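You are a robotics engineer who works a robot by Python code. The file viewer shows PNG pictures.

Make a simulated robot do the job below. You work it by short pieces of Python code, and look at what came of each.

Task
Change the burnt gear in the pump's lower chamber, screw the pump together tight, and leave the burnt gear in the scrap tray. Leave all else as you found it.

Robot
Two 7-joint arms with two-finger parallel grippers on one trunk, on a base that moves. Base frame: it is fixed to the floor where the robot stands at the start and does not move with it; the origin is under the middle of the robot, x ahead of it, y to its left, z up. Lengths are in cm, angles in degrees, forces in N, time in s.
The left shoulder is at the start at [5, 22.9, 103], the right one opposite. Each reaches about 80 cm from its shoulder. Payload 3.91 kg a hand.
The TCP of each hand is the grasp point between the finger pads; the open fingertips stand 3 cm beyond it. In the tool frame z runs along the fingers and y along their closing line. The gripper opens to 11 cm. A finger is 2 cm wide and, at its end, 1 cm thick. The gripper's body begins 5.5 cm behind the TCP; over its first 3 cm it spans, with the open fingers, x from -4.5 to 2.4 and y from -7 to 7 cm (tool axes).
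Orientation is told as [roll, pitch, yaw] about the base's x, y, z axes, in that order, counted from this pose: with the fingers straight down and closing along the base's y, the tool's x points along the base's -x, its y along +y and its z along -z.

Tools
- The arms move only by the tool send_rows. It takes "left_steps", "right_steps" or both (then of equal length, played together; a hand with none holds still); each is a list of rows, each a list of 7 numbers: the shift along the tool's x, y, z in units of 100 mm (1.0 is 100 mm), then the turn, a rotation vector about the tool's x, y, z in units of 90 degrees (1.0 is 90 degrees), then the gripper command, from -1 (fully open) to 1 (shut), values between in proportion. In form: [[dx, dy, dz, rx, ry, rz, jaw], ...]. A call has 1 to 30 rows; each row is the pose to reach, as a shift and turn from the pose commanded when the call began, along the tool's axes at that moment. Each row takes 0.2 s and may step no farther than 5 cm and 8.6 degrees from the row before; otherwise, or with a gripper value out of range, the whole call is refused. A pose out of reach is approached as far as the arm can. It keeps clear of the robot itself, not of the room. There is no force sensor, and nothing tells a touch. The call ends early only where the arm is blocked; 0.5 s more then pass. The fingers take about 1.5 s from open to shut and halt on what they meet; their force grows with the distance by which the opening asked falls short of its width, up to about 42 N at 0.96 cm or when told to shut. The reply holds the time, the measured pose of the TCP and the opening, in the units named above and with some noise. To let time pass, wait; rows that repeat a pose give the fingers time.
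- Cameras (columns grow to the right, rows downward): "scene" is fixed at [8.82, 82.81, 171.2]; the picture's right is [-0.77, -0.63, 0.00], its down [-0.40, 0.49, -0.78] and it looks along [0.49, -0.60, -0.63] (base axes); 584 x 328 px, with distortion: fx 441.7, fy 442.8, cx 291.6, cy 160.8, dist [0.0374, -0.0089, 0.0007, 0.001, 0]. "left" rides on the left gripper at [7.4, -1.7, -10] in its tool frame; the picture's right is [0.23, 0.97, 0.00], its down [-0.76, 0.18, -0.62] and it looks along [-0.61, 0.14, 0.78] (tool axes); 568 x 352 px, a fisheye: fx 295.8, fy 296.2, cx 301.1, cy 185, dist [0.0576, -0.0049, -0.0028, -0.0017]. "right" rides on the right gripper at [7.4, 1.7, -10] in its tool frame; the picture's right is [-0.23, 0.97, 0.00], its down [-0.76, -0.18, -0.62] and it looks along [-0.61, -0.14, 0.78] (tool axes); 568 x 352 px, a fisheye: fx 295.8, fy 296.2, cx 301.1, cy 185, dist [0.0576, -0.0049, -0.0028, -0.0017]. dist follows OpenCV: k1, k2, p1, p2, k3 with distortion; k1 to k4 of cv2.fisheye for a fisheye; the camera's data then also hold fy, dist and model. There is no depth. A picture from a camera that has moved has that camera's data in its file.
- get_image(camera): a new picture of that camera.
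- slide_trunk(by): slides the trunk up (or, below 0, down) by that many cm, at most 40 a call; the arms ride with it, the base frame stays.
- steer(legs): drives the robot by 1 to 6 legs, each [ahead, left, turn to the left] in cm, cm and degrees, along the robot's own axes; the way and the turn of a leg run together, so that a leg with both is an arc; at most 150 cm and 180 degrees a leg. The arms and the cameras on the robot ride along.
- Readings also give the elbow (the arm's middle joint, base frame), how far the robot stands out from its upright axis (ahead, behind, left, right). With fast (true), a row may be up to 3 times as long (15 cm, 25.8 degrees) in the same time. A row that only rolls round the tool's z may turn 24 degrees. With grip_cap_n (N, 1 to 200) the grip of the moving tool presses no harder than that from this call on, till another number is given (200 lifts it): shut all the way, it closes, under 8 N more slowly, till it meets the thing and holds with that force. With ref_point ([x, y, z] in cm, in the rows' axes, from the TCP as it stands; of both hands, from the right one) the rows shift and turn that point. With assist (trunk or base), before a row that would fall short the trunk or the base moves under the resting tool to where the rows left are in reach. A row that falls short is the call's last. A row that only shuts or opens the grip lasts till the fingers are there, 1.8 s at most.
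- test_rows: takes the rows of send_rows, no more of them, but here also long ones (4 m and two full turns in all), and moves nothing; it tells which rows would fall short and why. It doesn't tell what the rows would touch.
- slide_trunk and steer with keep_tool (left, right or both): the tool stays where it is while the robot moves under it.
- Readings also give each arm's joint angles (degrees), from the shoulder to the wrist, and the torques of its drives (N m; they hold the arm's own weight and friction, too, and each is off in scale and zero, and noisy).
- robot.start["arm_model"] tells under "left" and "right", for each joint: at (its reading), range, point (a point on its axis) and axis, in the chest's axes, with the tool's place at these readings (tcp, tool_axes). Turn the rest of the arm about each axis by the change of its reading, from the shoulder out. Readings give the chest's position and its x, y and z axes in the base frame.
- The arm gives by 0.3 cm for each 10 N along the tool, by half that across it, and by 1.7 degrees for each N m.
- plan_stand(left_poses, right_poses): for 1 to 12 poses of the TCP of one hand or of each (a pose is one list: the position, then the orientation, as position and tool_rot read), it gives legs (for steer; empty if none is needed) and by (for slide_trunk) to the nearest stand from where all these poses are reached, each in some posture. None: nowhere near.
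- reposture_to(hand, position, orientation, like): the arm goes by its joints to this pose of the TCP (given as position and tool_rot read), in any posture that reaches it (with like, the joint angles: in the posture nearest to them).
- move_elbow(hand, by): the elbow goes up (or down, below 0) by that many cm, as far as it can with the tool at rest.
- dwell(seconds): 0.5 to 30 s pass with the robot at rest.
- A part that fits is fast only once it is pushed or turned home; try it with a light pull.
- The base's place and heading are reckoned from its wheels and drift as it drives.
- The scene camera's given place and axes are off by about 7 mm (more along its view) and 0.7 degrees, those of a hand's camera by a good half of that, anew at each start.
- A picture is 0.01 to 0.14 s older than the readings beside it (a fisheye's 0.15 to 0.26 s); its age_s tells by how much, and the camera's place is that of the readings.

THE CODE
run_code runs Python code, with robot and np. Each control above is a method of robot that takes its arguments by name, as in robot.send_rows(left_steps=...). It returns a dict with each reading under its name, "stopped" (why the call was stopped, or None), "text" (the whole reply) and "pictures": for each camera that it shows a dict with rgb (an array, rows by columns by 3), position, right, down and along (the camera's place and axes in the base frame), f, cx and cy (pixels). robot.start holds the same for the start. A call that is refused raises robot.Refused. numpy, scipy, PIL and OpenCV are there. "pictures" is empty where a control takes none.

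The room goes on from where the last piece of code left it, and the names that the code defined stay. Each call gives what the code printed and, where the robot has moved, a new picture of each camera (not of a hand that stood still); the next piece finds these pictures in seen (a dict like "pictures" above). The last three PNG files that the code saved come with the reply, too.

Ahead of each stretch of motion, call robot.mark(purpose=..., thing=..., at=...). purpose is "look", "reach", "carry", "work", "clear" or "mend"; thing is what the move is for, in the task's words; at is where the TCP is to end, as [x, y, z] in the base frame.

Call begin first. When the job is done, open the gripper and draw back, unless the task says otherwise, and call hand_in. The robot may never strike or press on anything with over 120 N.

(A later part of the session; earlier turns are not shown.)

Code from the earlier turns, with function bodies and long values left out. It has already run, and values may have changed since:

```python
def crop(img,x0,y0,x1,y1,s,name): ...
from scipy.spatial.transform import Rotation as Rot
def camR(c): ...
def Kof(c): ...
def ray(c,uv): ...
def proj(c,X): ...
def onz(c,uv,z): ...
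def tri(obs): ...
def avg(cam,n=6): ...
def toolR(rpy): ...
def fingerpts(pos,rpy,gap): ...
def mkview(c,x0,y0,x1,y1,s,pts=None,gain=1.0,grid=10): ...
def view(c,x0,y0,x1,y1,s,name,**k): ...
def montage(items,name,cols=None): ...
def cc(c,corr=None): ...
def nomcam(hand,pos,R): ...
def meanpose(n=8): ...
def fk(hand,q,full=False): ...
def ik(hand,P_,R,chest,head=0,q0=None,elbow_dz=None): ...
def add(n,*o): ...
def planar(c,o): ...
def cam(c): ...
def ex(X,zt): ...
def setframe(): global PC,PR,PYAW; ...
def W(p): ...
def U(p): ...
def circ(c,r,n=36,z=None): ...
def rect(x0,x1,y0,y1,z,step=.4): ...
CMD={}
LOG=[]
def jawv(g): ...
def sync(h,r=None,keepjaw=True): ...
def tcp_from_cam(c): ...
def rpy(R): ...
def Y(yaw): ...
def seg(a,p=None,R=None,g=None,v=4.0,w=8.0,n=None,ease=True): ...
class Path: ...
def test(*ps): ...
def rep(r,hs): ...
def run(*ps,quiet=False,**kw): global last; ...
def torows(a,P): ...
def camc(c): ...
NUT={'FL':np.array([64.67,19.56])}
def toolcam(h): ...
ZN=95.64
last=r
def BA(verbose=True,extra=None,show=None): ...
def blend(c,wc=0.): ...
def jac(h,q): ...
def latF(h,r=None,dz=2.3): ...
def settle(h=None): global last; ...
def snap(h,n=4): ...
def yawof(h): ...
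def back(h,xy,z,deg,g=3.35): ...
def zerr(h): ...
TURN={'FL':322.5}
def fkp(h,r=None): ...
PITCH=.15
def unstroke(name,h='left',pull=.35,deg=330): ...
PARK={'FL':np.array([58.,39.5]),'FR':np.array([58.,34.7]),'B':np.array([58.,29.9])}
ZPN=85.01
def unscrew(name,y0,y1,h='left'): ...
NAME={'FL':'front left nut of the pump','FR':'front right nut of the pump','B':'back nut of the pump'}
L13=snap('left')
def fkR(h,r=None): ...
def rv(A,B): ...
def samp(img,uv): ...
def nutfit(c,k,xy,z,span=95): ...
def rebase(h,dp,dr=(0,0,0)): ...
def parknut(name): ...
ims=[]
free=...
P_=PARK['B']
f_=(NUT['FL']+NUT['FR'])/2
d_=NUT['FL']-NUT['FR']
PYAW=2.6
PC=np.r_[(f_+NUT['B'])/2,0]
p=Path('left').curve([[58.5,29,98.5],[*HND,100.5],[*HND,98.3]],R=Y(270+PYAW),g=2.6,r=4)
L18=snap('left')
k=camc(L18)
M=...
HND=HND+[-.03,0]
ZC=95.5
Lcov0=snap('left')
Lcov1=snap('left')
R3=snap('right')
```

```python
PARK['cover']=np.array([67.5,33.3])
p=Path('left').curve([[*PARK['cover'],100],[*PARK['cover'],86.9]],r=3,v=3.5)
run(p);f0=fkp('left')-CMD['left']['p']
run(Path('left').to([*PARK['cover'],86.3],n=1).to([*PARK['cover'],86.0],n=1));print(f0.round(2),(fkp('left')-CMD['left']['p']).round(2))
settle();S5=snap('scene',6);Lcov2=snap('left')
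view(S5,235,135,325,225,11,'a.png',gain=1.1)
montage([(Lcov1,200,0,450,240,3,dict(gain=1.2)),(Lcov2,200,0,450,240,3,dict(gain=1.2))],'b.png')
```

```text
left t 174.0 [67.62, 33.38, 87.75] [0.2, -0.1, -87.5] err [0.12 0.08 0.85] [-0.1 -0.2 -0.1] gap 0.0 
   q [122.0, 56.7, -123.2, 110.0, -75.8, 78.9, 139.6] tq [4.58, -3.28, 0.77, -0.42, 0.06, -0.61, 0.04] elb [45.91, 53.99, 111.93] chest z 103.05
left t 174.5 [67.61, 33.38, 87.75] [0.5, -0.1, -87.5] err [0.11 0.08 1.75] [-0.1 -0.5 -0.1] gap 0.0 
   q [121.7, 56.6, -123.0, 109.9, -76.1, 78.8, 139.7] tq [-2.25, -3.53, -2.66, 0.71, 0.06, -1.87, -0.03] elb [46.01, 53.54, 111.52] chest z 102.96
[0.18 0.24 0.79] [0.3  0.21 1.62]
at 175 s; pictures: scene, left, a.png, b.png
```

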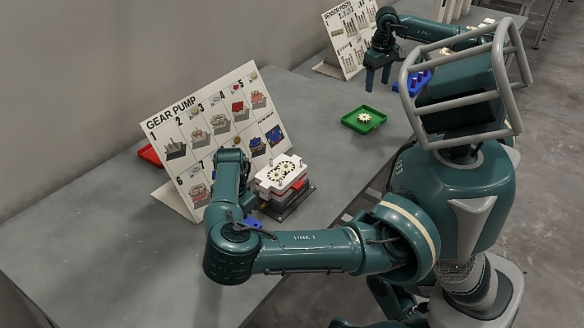

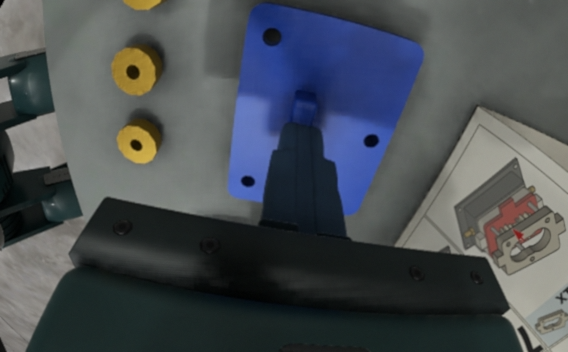

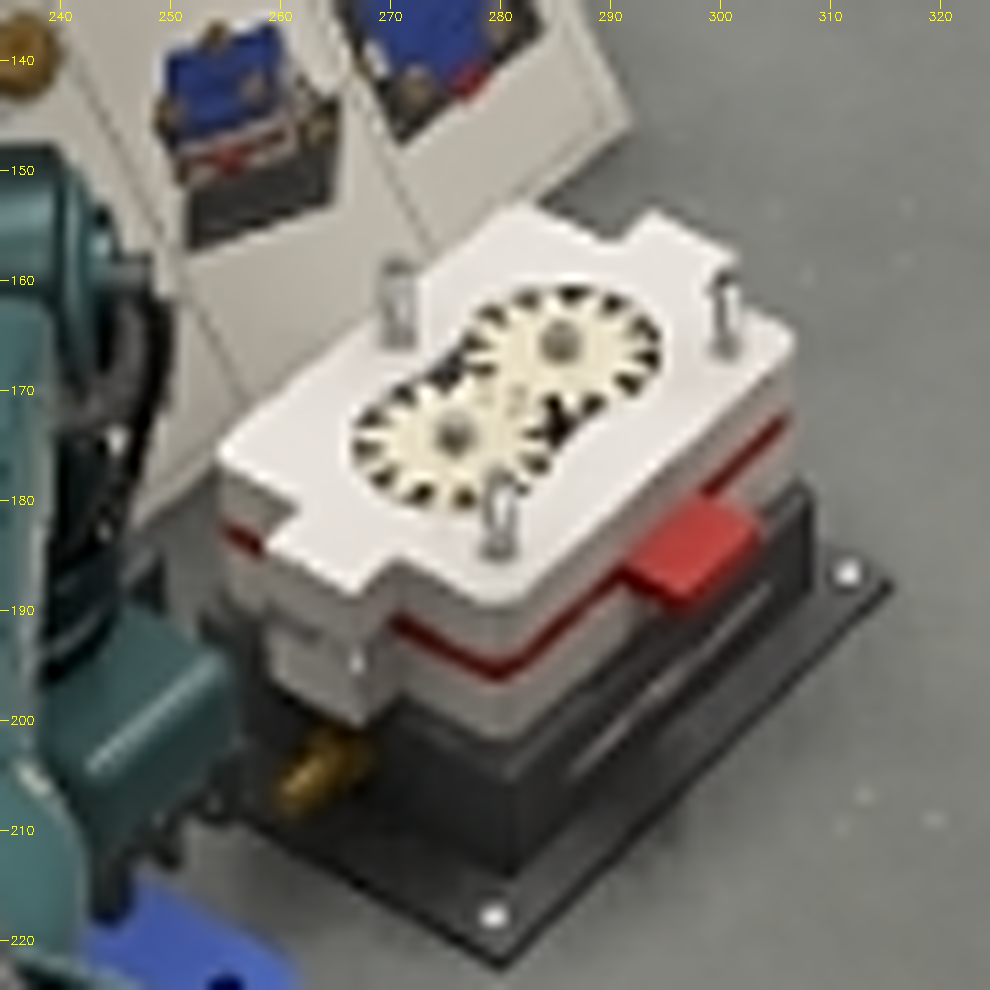

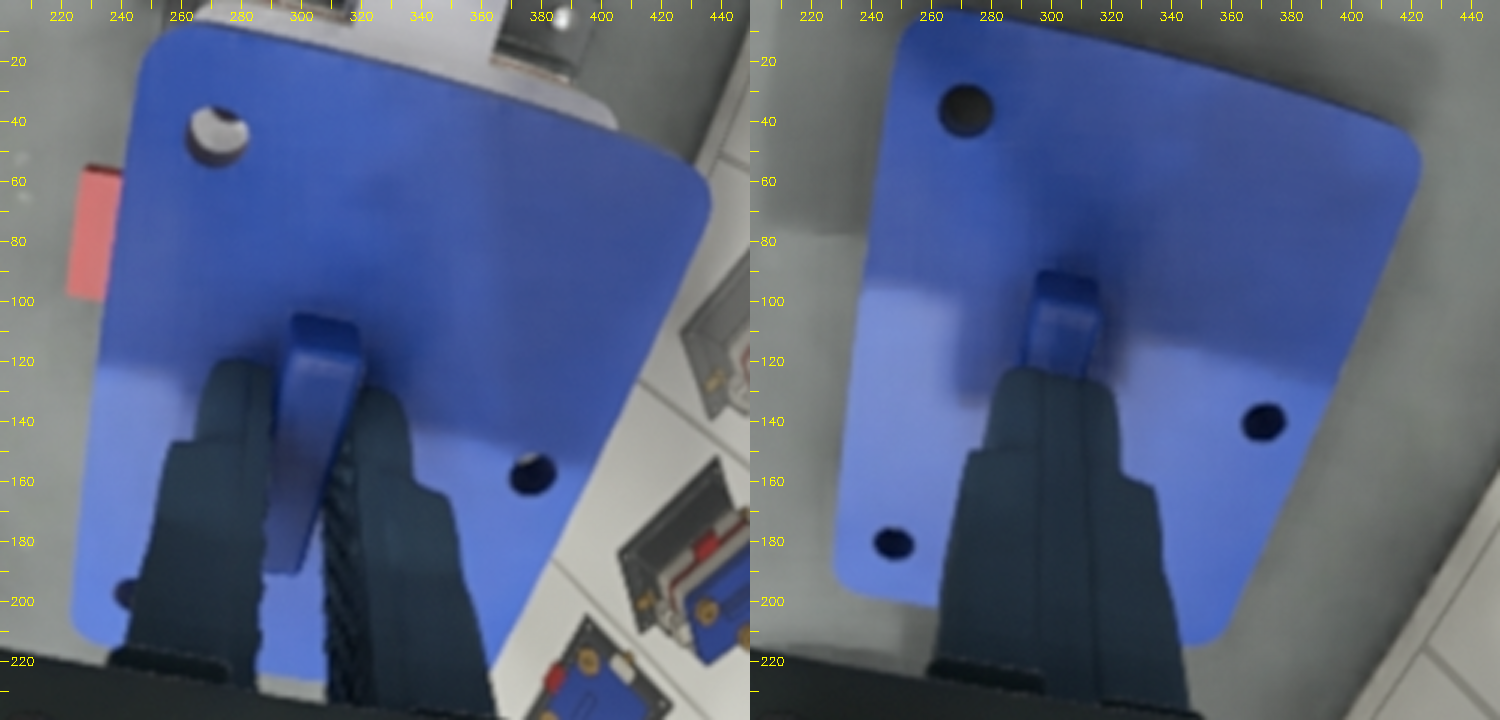

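```python
robot.mark(purpose='mend',thing='cover of the pump: take the load off its handle',at=[*PARK['cover'],89.5])
run(Path('left').to([*PARK['cover'],89.5],n=2,g=0))
for h,c,r in LOG[-4:-1]: print(r['text']);print('--')
settle();Lcov3=snap('left');k=camc(Lcov3)
view(Lcov3,200,0,450,240,4.5,'a.png',gain=1.2)
```

```text
left t 175.9 [67.68, 33.48, 89.68] [0.0, -0.2, -87.5] err [0.18 0.18 0.18] [-0.2 -0.  -0.1] gap 0.0 
   q [123.6, 56.8, -121.4, 109.5, -73.9, 81.9, 139.2] tq [10.55, -2.58, 5.56, -1.3, -0.03, -0.05, 0.04] elb [45.65, 53.89, 112.33] chest z 102.92
time: 170.9
left_position: [67.15, 15.1, 99.76]
left_tool_rot: [-0.2, -0.2, -87.5]
left_finger_gap: 1.11
left_joint angles: [128.8, 27.3, -110.4, 99.1, -56.4, 84.8, 156.6]
left_joint torques: [12.63, 0.3, 5.02, -3.51, 0.01, 0.09, -0.06]
left_elbow: [52.57, 41.46, 120.41]
right_position: [66.04, -28.97, 101.18]
right_tool_rot: [0.0, -0.2, -9.8]
right_finger_gap: 6.51
right_joint angles: [133.5, 64.7, -113.2, 101.1, -69.5, 102.9, -135.3]
right_joint torques: [9.03, -5.33, 5.43, -1.79, 0.0, 0.04, 0.04]
right_elbow: [40.9, -44.09, 112.69]
left joints allow a turn about the tool's z of: [340.0, -40.0]
trunk travel left (down, up): [-25.1, 25.2]
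robot x, y, heading: [24.62, 5.95, 0.1]
stands out: [47.9, 29.5, 42.1, 56.9]
chest position: [24.81, 6.1, 103.06]
chest axes: [[1.0, -0.002, 0.0], [0.002, 1.0, 0.0], [0.0, 0.0, 1.0]]
--
time: 174.0
left_position: [67.62, 33.38, 87.75]
left_tool_rot: [0.2, -0.1, -87.5]
left_finger_gap: 0.0
left_joint angles: [122.0, 56.7, -123.2, 110.0, -75.8, 78.9, 139.6]
left_joint torques: [4.58, -3.28, 0.77, -0.42, 0.06, -0.61, 0.04]
left_elbow: [45.91, 53.99, 111.93]
right_position: [65.86, -29.2, 101.16]
right_tool_rot: [-0.1, -0.2, -9.7]
right_finger_gap: 6.51
right_joint angles: [133.5, 64.7, -113.2, 101.1, -69.4, 102.9, -135.3]
right_joint torques: [8.55, -4.97, 5.32, -1.65, -0.03, 0.02, 0.02]
right_elbow: [41.35, -44.26, 112.75]
left joints allow a turn about the tool's z of: [310.0, -30.0]
trunk travel left (down, up): [-25.1, 25.2]
robot x, y, heading: [24.62, 5.95, 0.1]
stands out: [48.5, 29.5, 55.0, 56.9]
chest position: [24.75, 6.03, 103.05]
chest axes: [[1.0, -0.0018, 0.0013], [0.0018, 1.0, 0.0006], [-0.0013, -0.0006, 1.0]]
--
time: 174.5
left_position: [67.61, 33.38, 87.75]
left_tool_rot: [0.5, -0.1, -87.5]
left_finger_gap: 0.0
left_joint angles: [121.7, 56.6, -123.0, 109.9, -76.1, 78.8, 139.7]
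left_joint torques: [-2.25, -3.53, -2.66, 0.71, 0.06, -1.87, -0.03]
left_elbow: [46.01, 53.54, 111.52]
right_position: [65.95, -29.11, 101.27]
right_tool_rot: [0.1, -0.2, -9.8]
right_finger_gap: 6.51
right_joint angles: [133.5, 64.7, -113.2, 101.1, -69.5, 102.9, -135.3]
right_joint torques: [8.49, -5.0, 5.34, -1.58, -0.02, -0.03, 0.03]
right_elbow: [41.35, -44.26, 112.75]
left joints allow a turn about the tool's z of: [310.0, -30.0]
trunk travel left (down, up): [-25.1, 25.2]
robot x, y, heading: [24.62, 5.95, 0.1]
stands out: [48.5, 29.5, 55.0, 57.0]
chest position: [24.75, 6.01, 102.96]
chest axes: [[1.0, -0.0017, 0.003], [0.0017, 1.0, 0.0011], [-0.003, -0.0011, 1.0]]
--
at 176 s; pictures: scene, left, a.png
```

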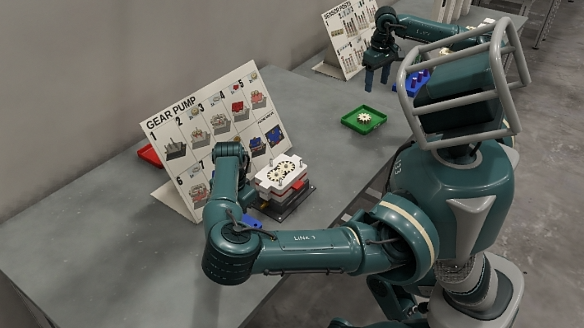

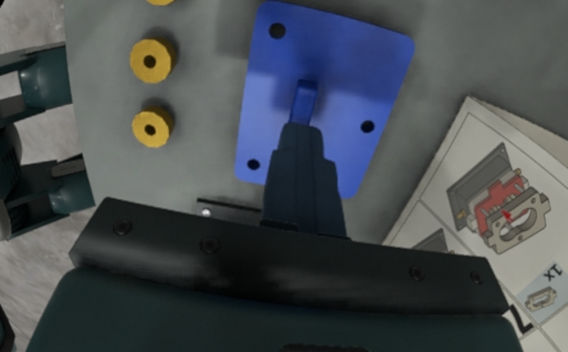

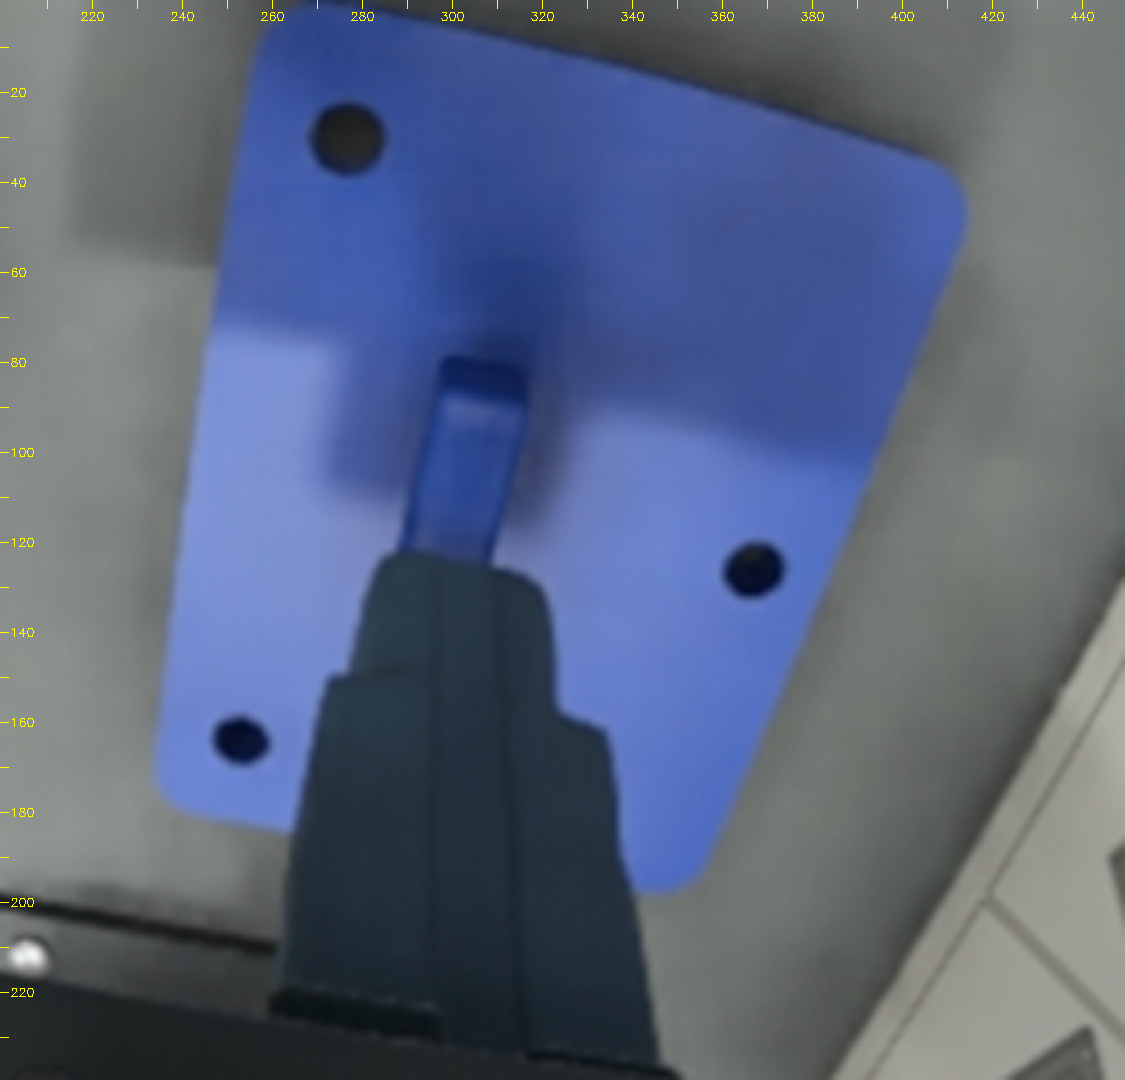

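```python
print('cover holes on table',onz(k,[(276.7,30.5),(367,126),(253,164)],82.95).round(2))
GS=W([-.08,-3.1,0])[:2];print(GS)
robot.mark(purpose='reach',thing='casings and red plate of the pump',at=[*GS,89.7])
p=Path('left').curve([[67.5,31,98.5],[*GS,99.5],[*GS,98]],R=Y(270+PYAW),g=11,r=4)
run(p);settle()
L19=snap('left');k=camc(L19)
M=np.vstack([W(rect(-4.6,4.5,-6.2,6.2,91.1))]+[circ([*NUT[n],93.68],.3,12) for n in NUT])
view(L19,200,0,450,240,5.5,'a.png',gain=1.0,pts=proj(k,M))
```

```text
cover holes on table [[65.   37.79 82.95]
 [71.96 33.6  82.95]
 [65.47 28.7  82.95]]
[68.20070762 12.03706219]
left t 178.7 [68.38, 11.95, 98.25] [0.2, 0.3, -87.4] err [ 0.18 -0.09  0.25] [ 0.3 -0.2 -0. ] gap 10.96 
   q [125.9, 21.3, -110.3, 94.7, -57.4, 83.0, 158.0] tq [12.46, 0.99, 4.73, -2.92, -0.04, -0.05, -0.03] elb [54.35, 38.32, 119.89] chest z 103.13
at 179 s; pictures: scene, left, a.png
```

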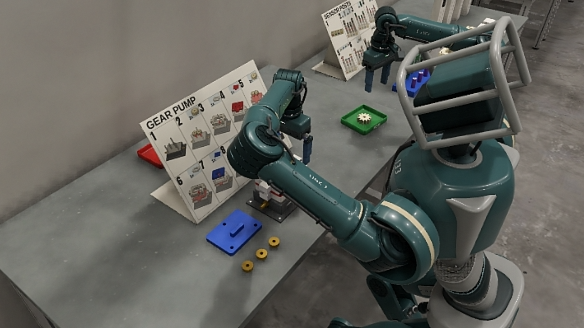

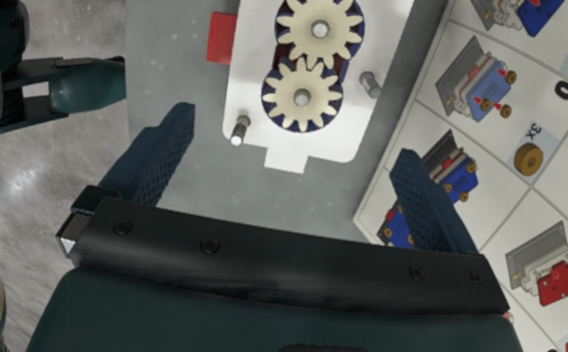

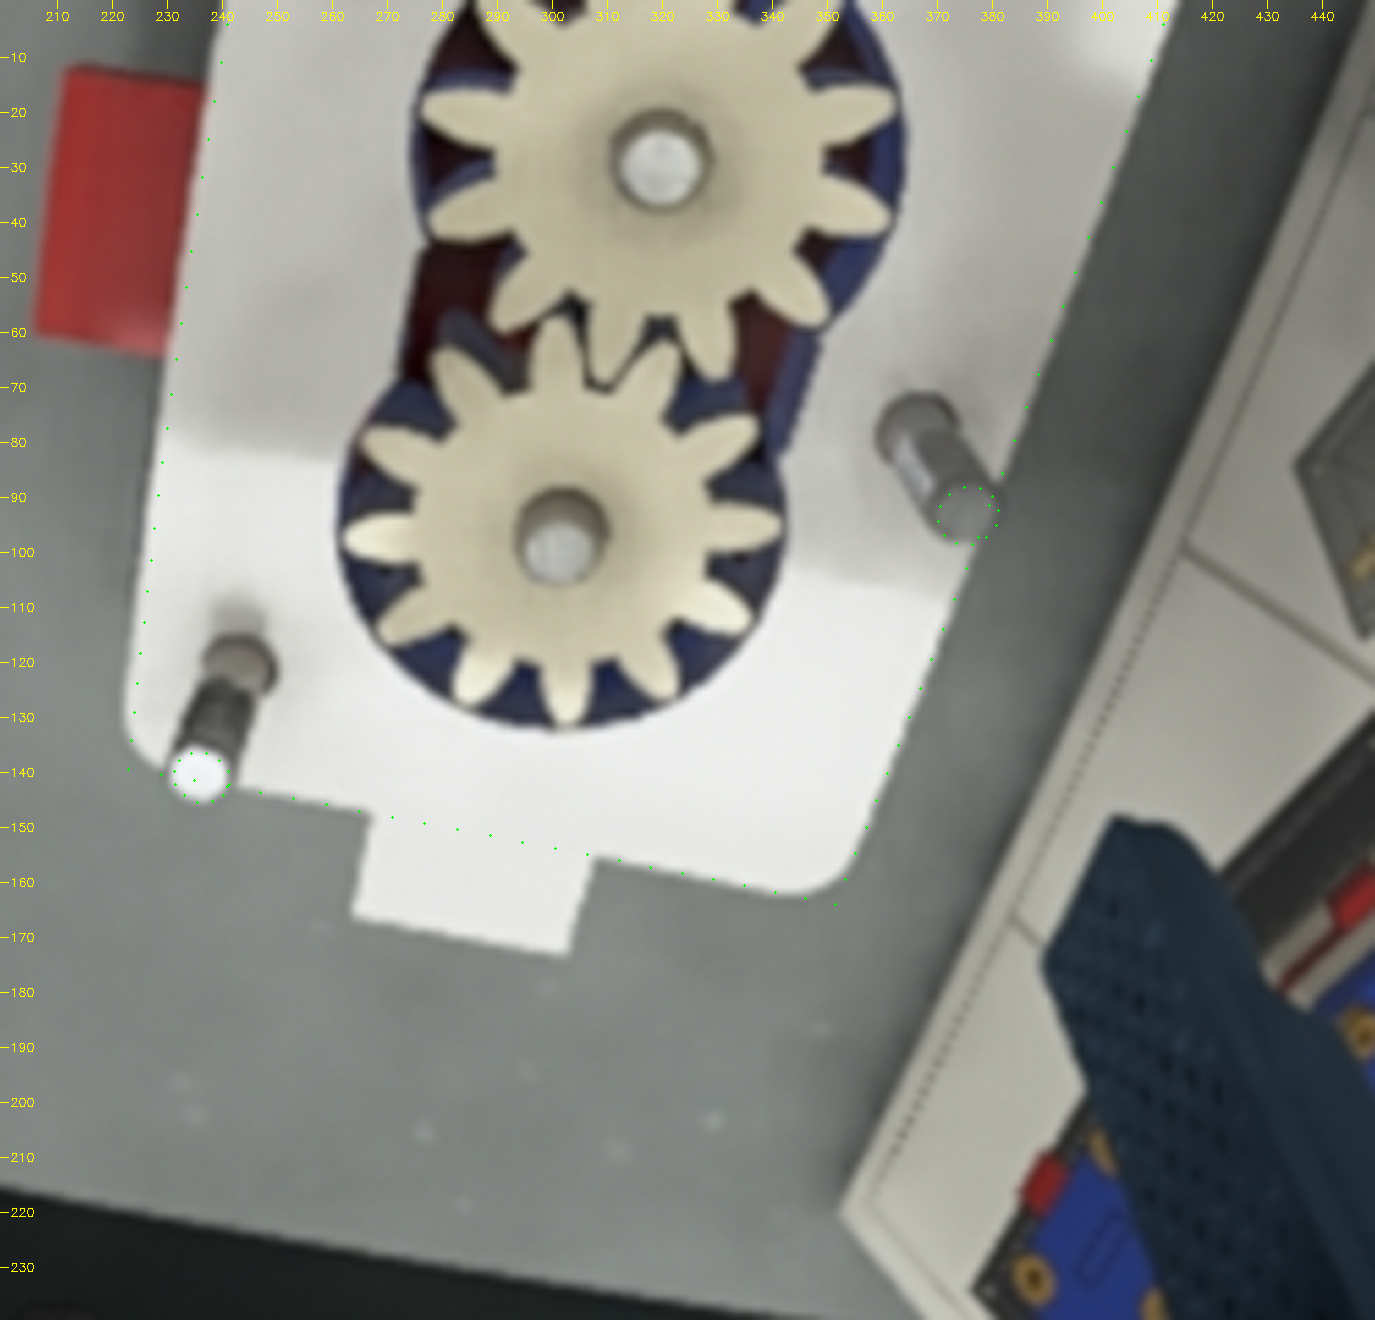

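```python
print('axle tops',U(onz(k,[(319.5,30),(301,99.8)],91.05)).round(2),'gear holes',U(onz(k,[(319.8,28.7),(301.7,97)],90.8)).round(2))
print('tips',U(onz(k,[(262,97.5),(341.7,95),(302.5,131.5),(276,19.5),(362.5,18)],90.8)).round(2))
print('bore',U(onz(k,[(260.7,95),(342.7,95),(302.5,132.5),(274,27),(364.7,27)],91.1)).round(2))
print('holes',U(onz(k,[(243.2,121),(366.5,78.3)],91.1)).round(2),'studs',U(onz(k,[(235.7,140.5),(375.7,93.2)],93.68)).round(2))
print('edges',U(onz(k,[(238.5,0),(229.5,65),(222.3,125),(413.5,0),(384,83),(357,150),(263.5,166),(303,173.3)],91.1)).round(2))
print('tab',U(onz(k,[(211.5,12.5),(205.7,60),(229.3,64.5)],89.1)).round(2))
L13b=dict(L13);L13b['cmd']=dict(L13['cmd']);L13b['cmd']['p']=L13['cmd']['p']+[-.06,-.06,-.25]
ys=np.arange(-4,4.1,.5)
M=np.vstack([W([[x,-6.2,z] for x in ys]) for z in (86.4,88.45,89.05,91.1,92.25)])
view(L13,190,0,340,130,9,'a.png',gain=1.2,pts=proj(camc(L13b),M))
M=np.vstack([W([[-4.65,y,z] for y in np.arange(-5.5,5.6,.5)]) for z in (86.4,88.45,89.05,91.1,92.25)])
view(S5,265,160,320,220,16,'b.png',gain=1.2,pts=proj(cam(S5),M+[-.08,.09,0]))
```

```text
axle tops [[-5.000e-02  2.050e+00  9.105e+01]
 [-8.000e-02 -2.370e+00  9.105e+01]] gear holes [[-3.00e-02  2.09e+00  9.08e+01]
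 [-5.00e-02 -2.27e+00  9.08e+01]]
tips [[-2.48 -2.84 90.8 ]
 [ 2.35 -1.55 90.8 ]
 [ 0.56 -4.64 90.8 ]
 [-2.55  2.06 90.8 ]
 [ 2.15  3.34 90.8 ]]
bore [[-2.57 -2.57 91.1 ]
 [ 2.34 -1.43 91.1 ]
 [ 0.54 -4.56 91.1 ]
 [-2.56  1.66 91.1 ]
 [ 2.35  2.9  91.1 ]]
holes [[-3.40e+00 -4.56e+00  9.11e+01]
 [ 3.43e+00 -2.00e-02  9.11e+01]] studs [[-3.440e+00 -4.550e+00  9.368e+01]
 [ 3.400e+00 -1.000e-02  9.368e+01]]
edges [[-4.77  2.79 91.1 ]
 [-4.72 -1.03 91.1 ]
 [-4.74 -5.12 91.1 ]
 [ 4.56  5.26 91.1 ]
 [ 4.58 -0.   91.1 ]
 [ 4.5  -5.01 91.1 ]
 [-1.55 -7.77 91.1 ]
 [ 1.33 -7.77 91.1 ]]
tab [[-6.68  1.59 89.1 ]
 [-6.7  -1.58 89.1 ]
 [-5.08 -1.62 89.1 ]]
at 179 s; pictures: a.png, b.png
```

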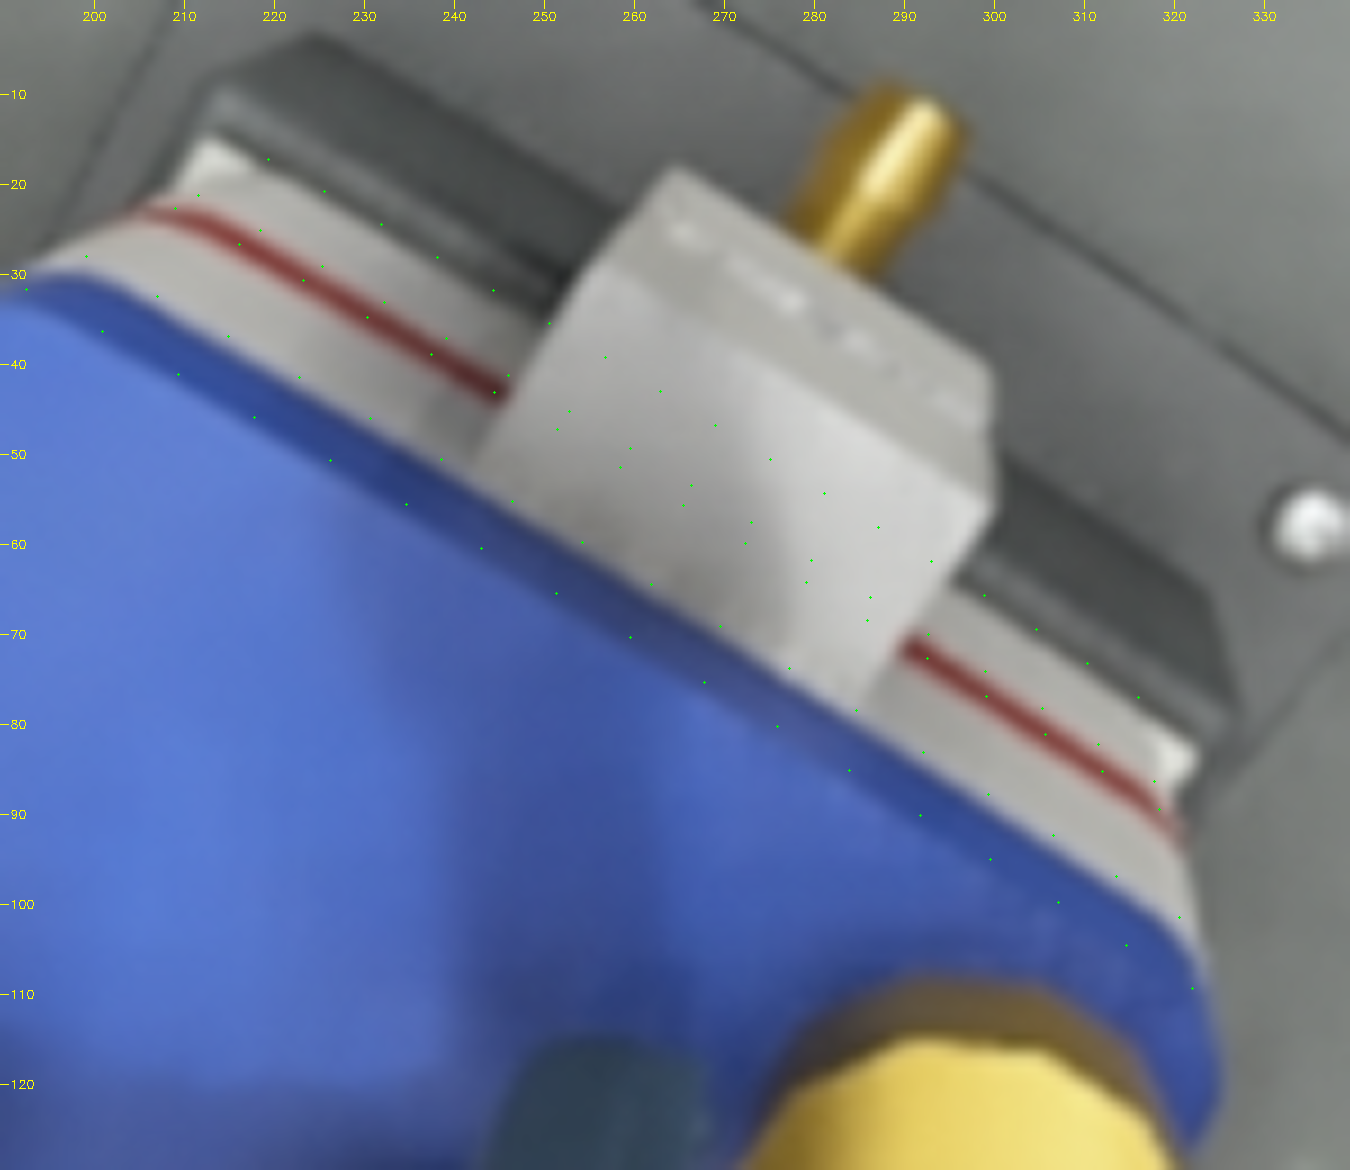

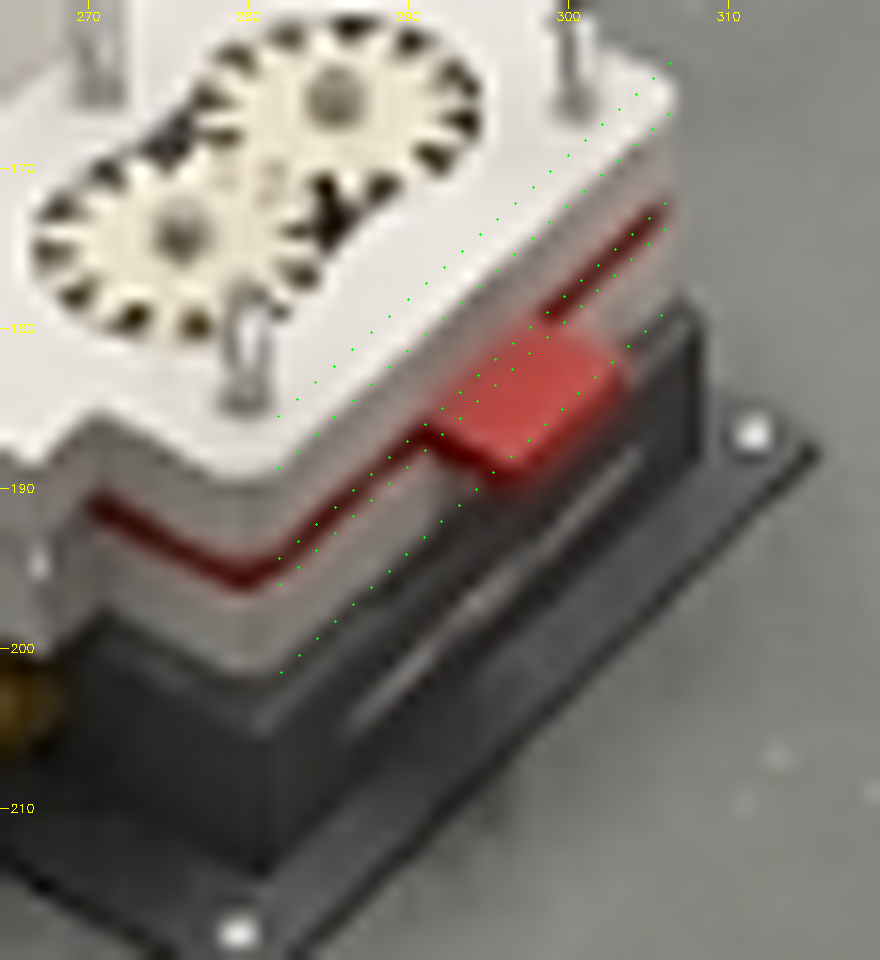

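```python
GS=W([-.09,-3.1,0])[:2];ZS=89.9
run(Path('left').to([*GS,91.5],v=2.5).to([*GS,ZS],v=.9),quiet=True)
assert abs(zerr('left'))<.45
run(Path('left').grip(0),grip_cap_n=200);settle();GSC=dict(CMD['left'])
print(latF('left').round(1),(fkp('left')-CMD['left']['p']).round(2))
Ls0=snap('left');Ss0=snap('scene',6)
view(Ls0,130,0,480,250,4,'a.png');view(Ss0,235,135,325,225,10,'b.png',gain=1.2)
```

```text
left t 181.6 [68.16, 12.05, 89.99] [0.1, 0.3, -87.4] err [-0.03  0.01  0.09] [ 0.3 -0.1 -0. ] gap 9.18 
   q [119.2, 21.2, -115.1, 99.7, -64.7, 73.7, 161.5] tq [12.67, 0.4, 4.93, -3.15, -0.03, 0.19, -0.05] elb [56.12, 38.38, 117.03] chest z 103.13
[-0.9 -0. ] [0.1  0.09 0.09]
at 182 s; pictures: scene, left, a.png, b.png
```

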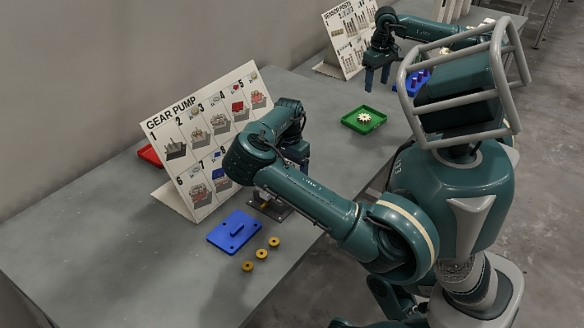

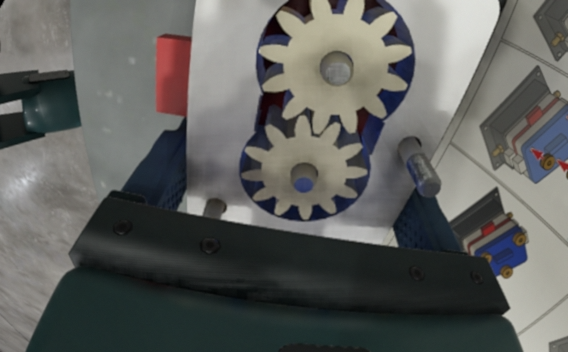

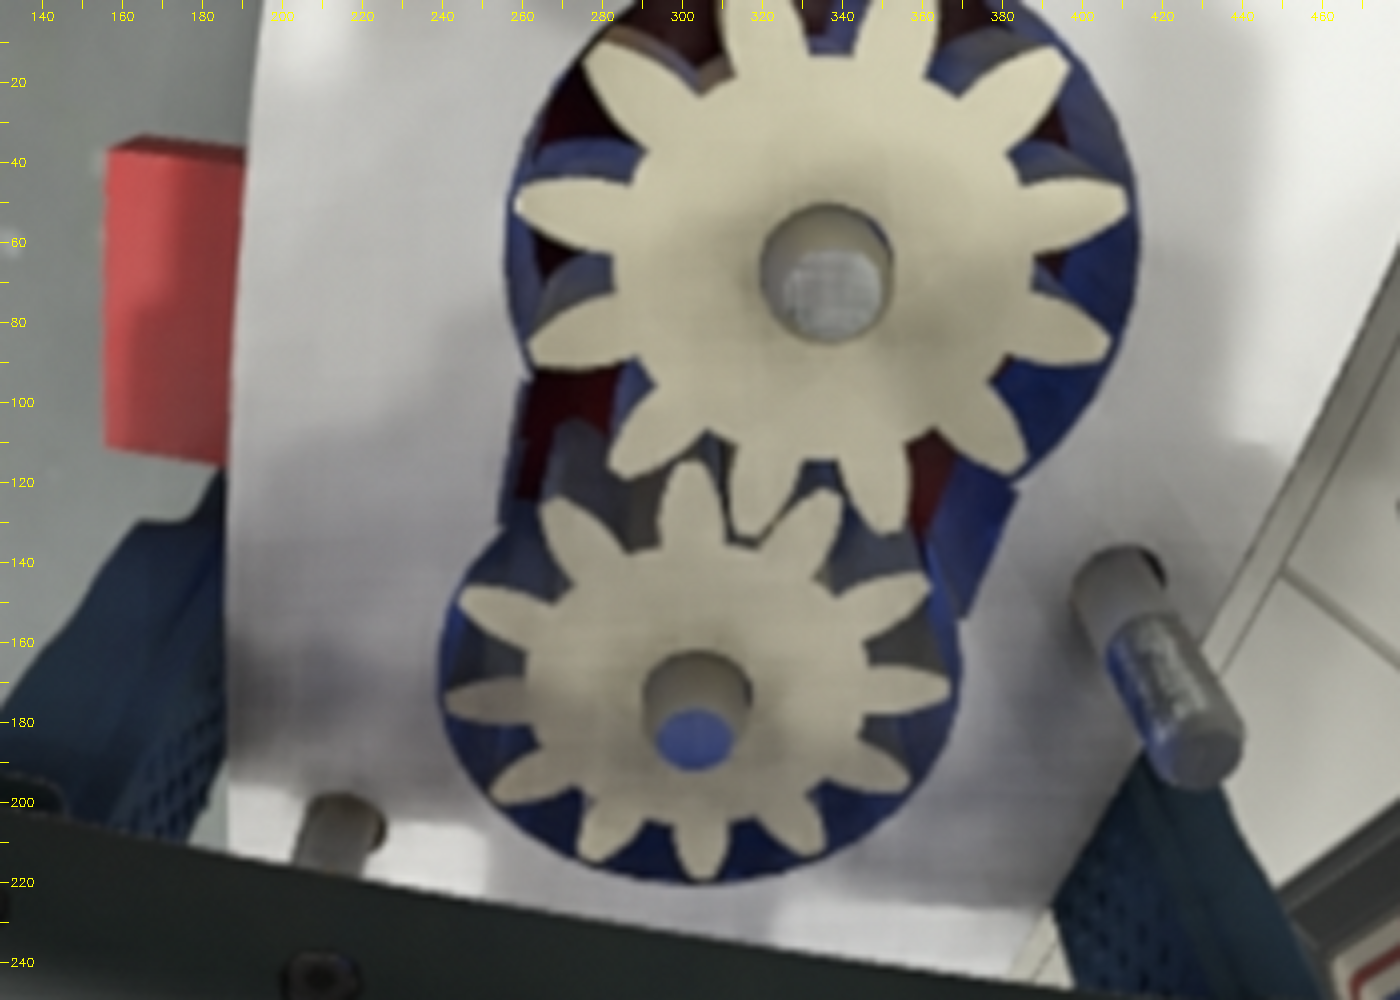

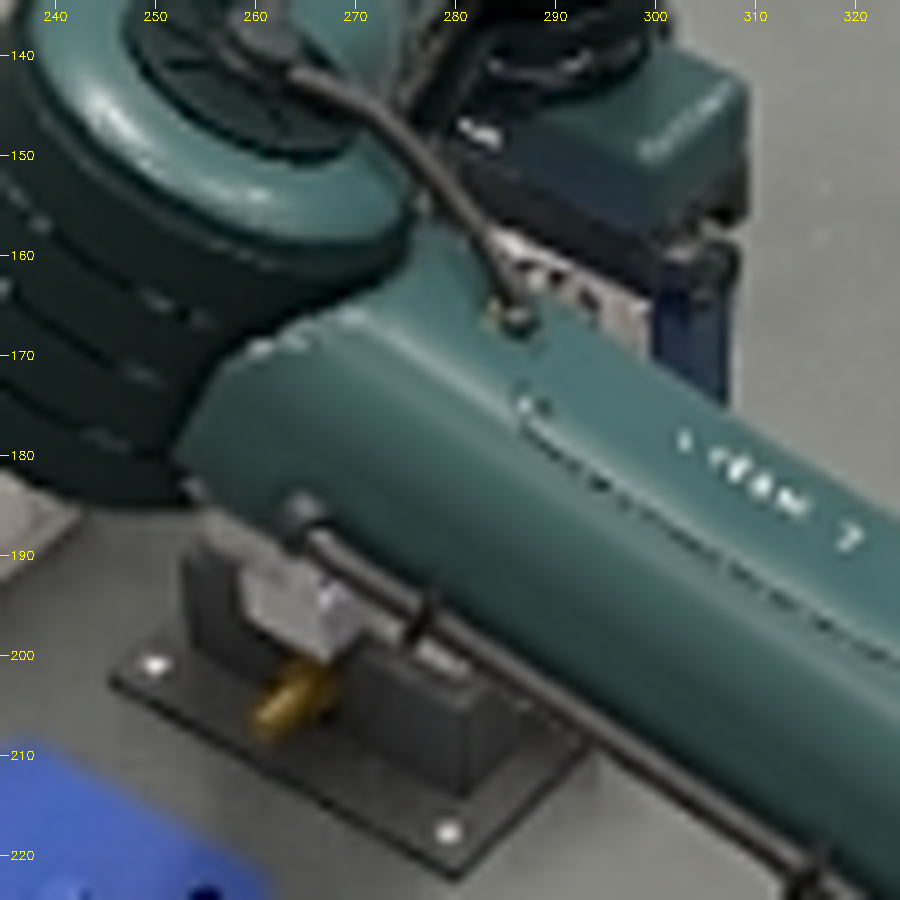

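```python
robot.mark(purpose='carry',thing='casings, red plate and upper gears of the pump',at=[68,47,85.6])
run(Path('left').by([0,0,1.2],n=3));settle()
print(latF('left').round(1),(fkp('left')-CMD['left']['p']).round(2),last['left_joint torques'])
Ls1=snap('left');Ss1=snap('scene',6)
view(Ls1,130,0,480,250,4,'a.png');montage([(Ss0,240,170,300,225,11,dict(gain=1.3)),(Ss1,240,170,300,225,11,dict(gain=1.3))],'b.png')
```

```text
left t 183.1 [68.31, 12.07, 91.36] [0.0, -0.2, -87.5] err [0.12 0.03 0.26] [-0.2 -0.  -0.1] gap 9.18 
   q [120.2, 21.7, -114.1, 99.4, -63.5, 74.9, 160.9] tq [14.67, 1.19, 5.76, -3.31, -0.01, 0.26, -0.05] elb [55.88, 38.66, 117.34] chest z 103.13
[-0.1 -1. ] [0.05 0.09 0.18] [14.27, 0.35, 5.72, -3.35, -0.09, 0.19, -0.08]
at 184 s; pictures: scene, left, a.png, b.png
```

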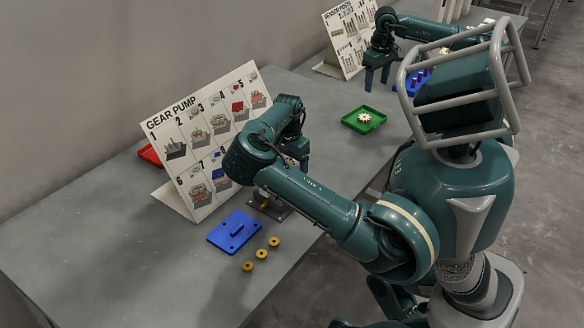

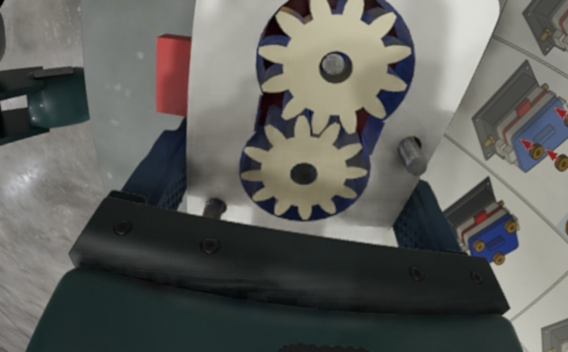

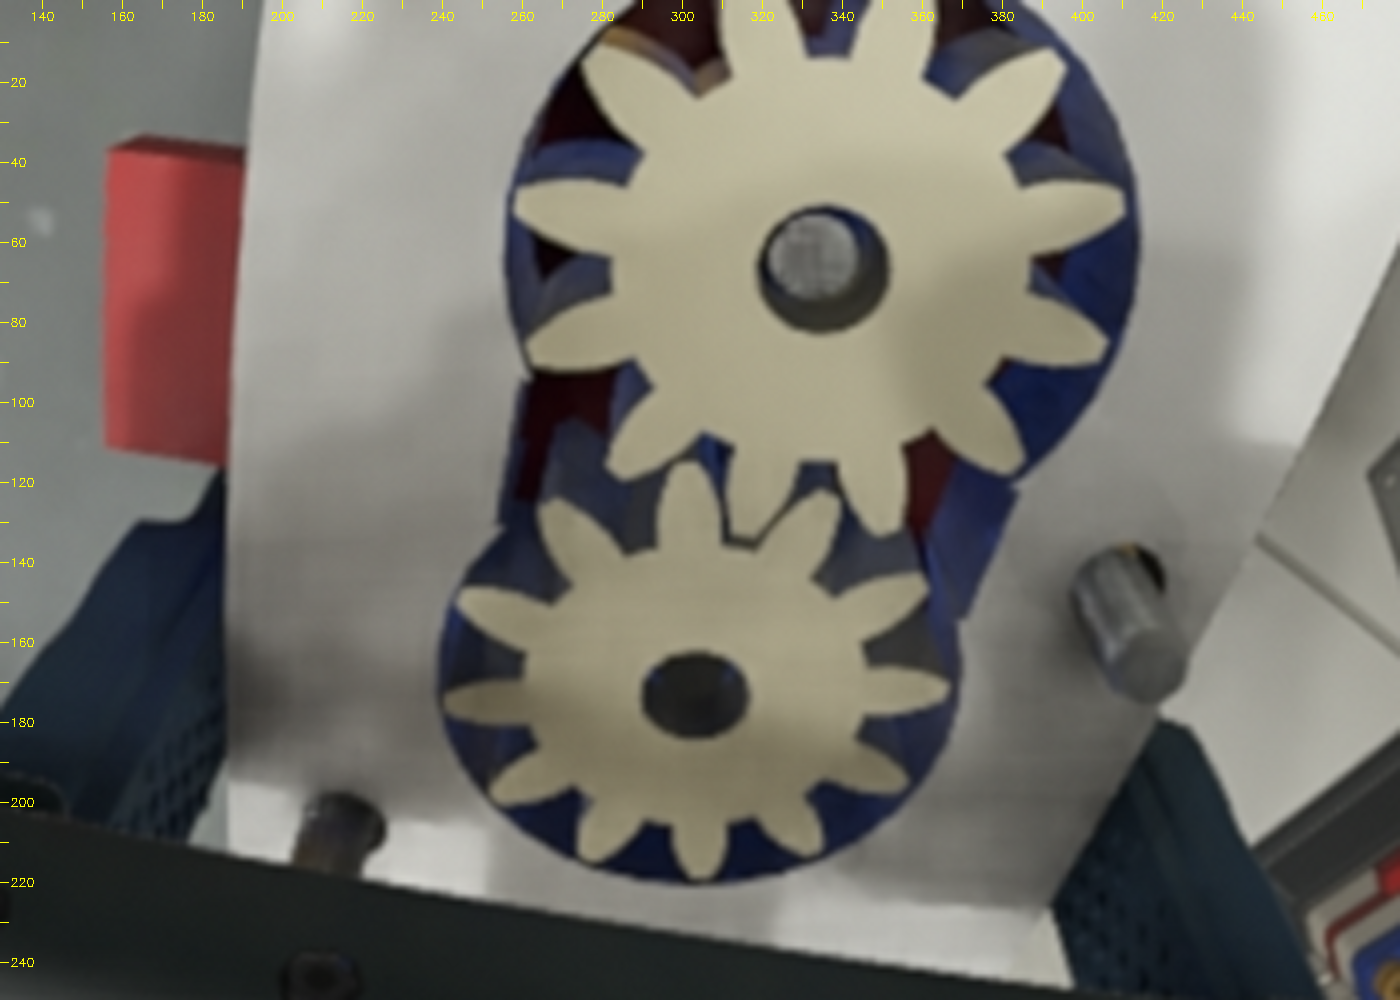

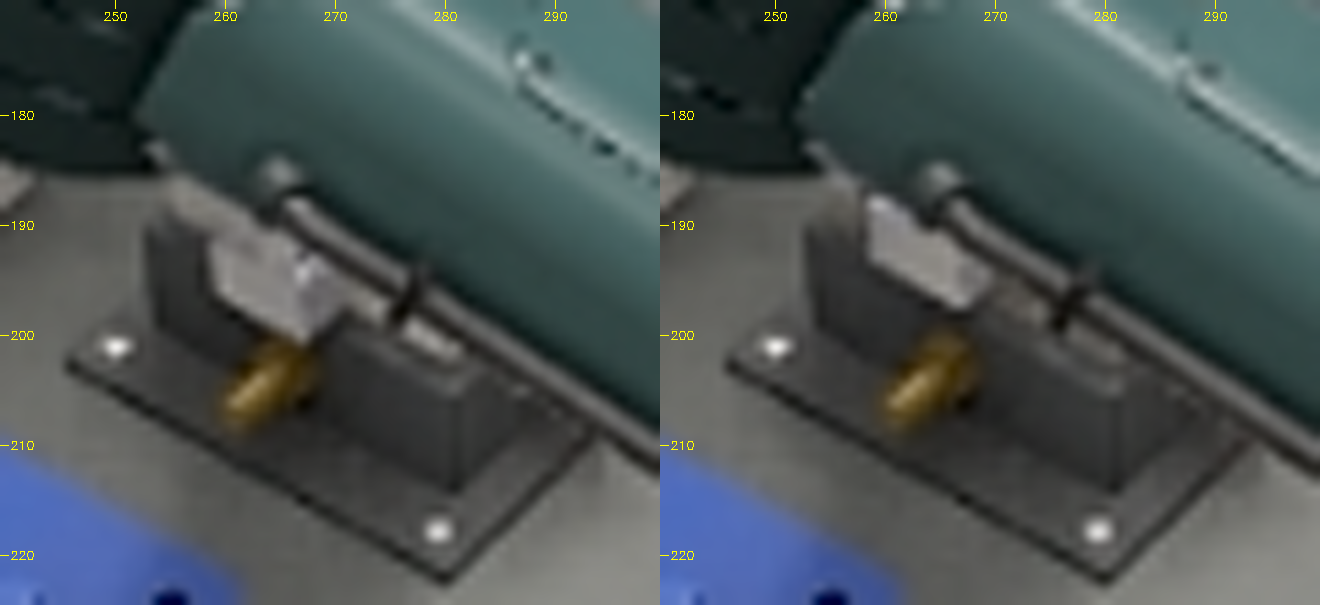

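```python
run(Path('left').to([*GS,ZS+8.0],v=.85));settle()
print(latF('left').round(1),(fkp('left')-CMD['left']['p']).round(2),last['left_joint torques'])
Ls2=snap('left',6);Ss2=snap('scene',6)
view(Ls2,130,0,480,250,4,'a.png');view(Ss2,235,125,325,225,10,'b.png',gain=1.3)
```

```text
left t 185.7 [68.19, 12.13, 98.13] [0.1, -0.2, -87.5] err [-0.    0.09  0.23] [-0.2 -0.1 -0.1] gap 9.18 
   q [126.1, 21.7, -110.6, 95.1, -57.1, 82.4, 157.7] tq [13.61, 1.13, 6.01, -3.74, -0.13, 0.09, 0.01] elb [54.09, 38.39, 119.84] chest z 103.09
[ 0.2 -1. ] [0.04 0.12 0.13] [13.75, 1.41, 5.65, -3.79, -0.05, 0.2, -0.05]
at 186 s; pictures: scene, left, a.png, b.png
```

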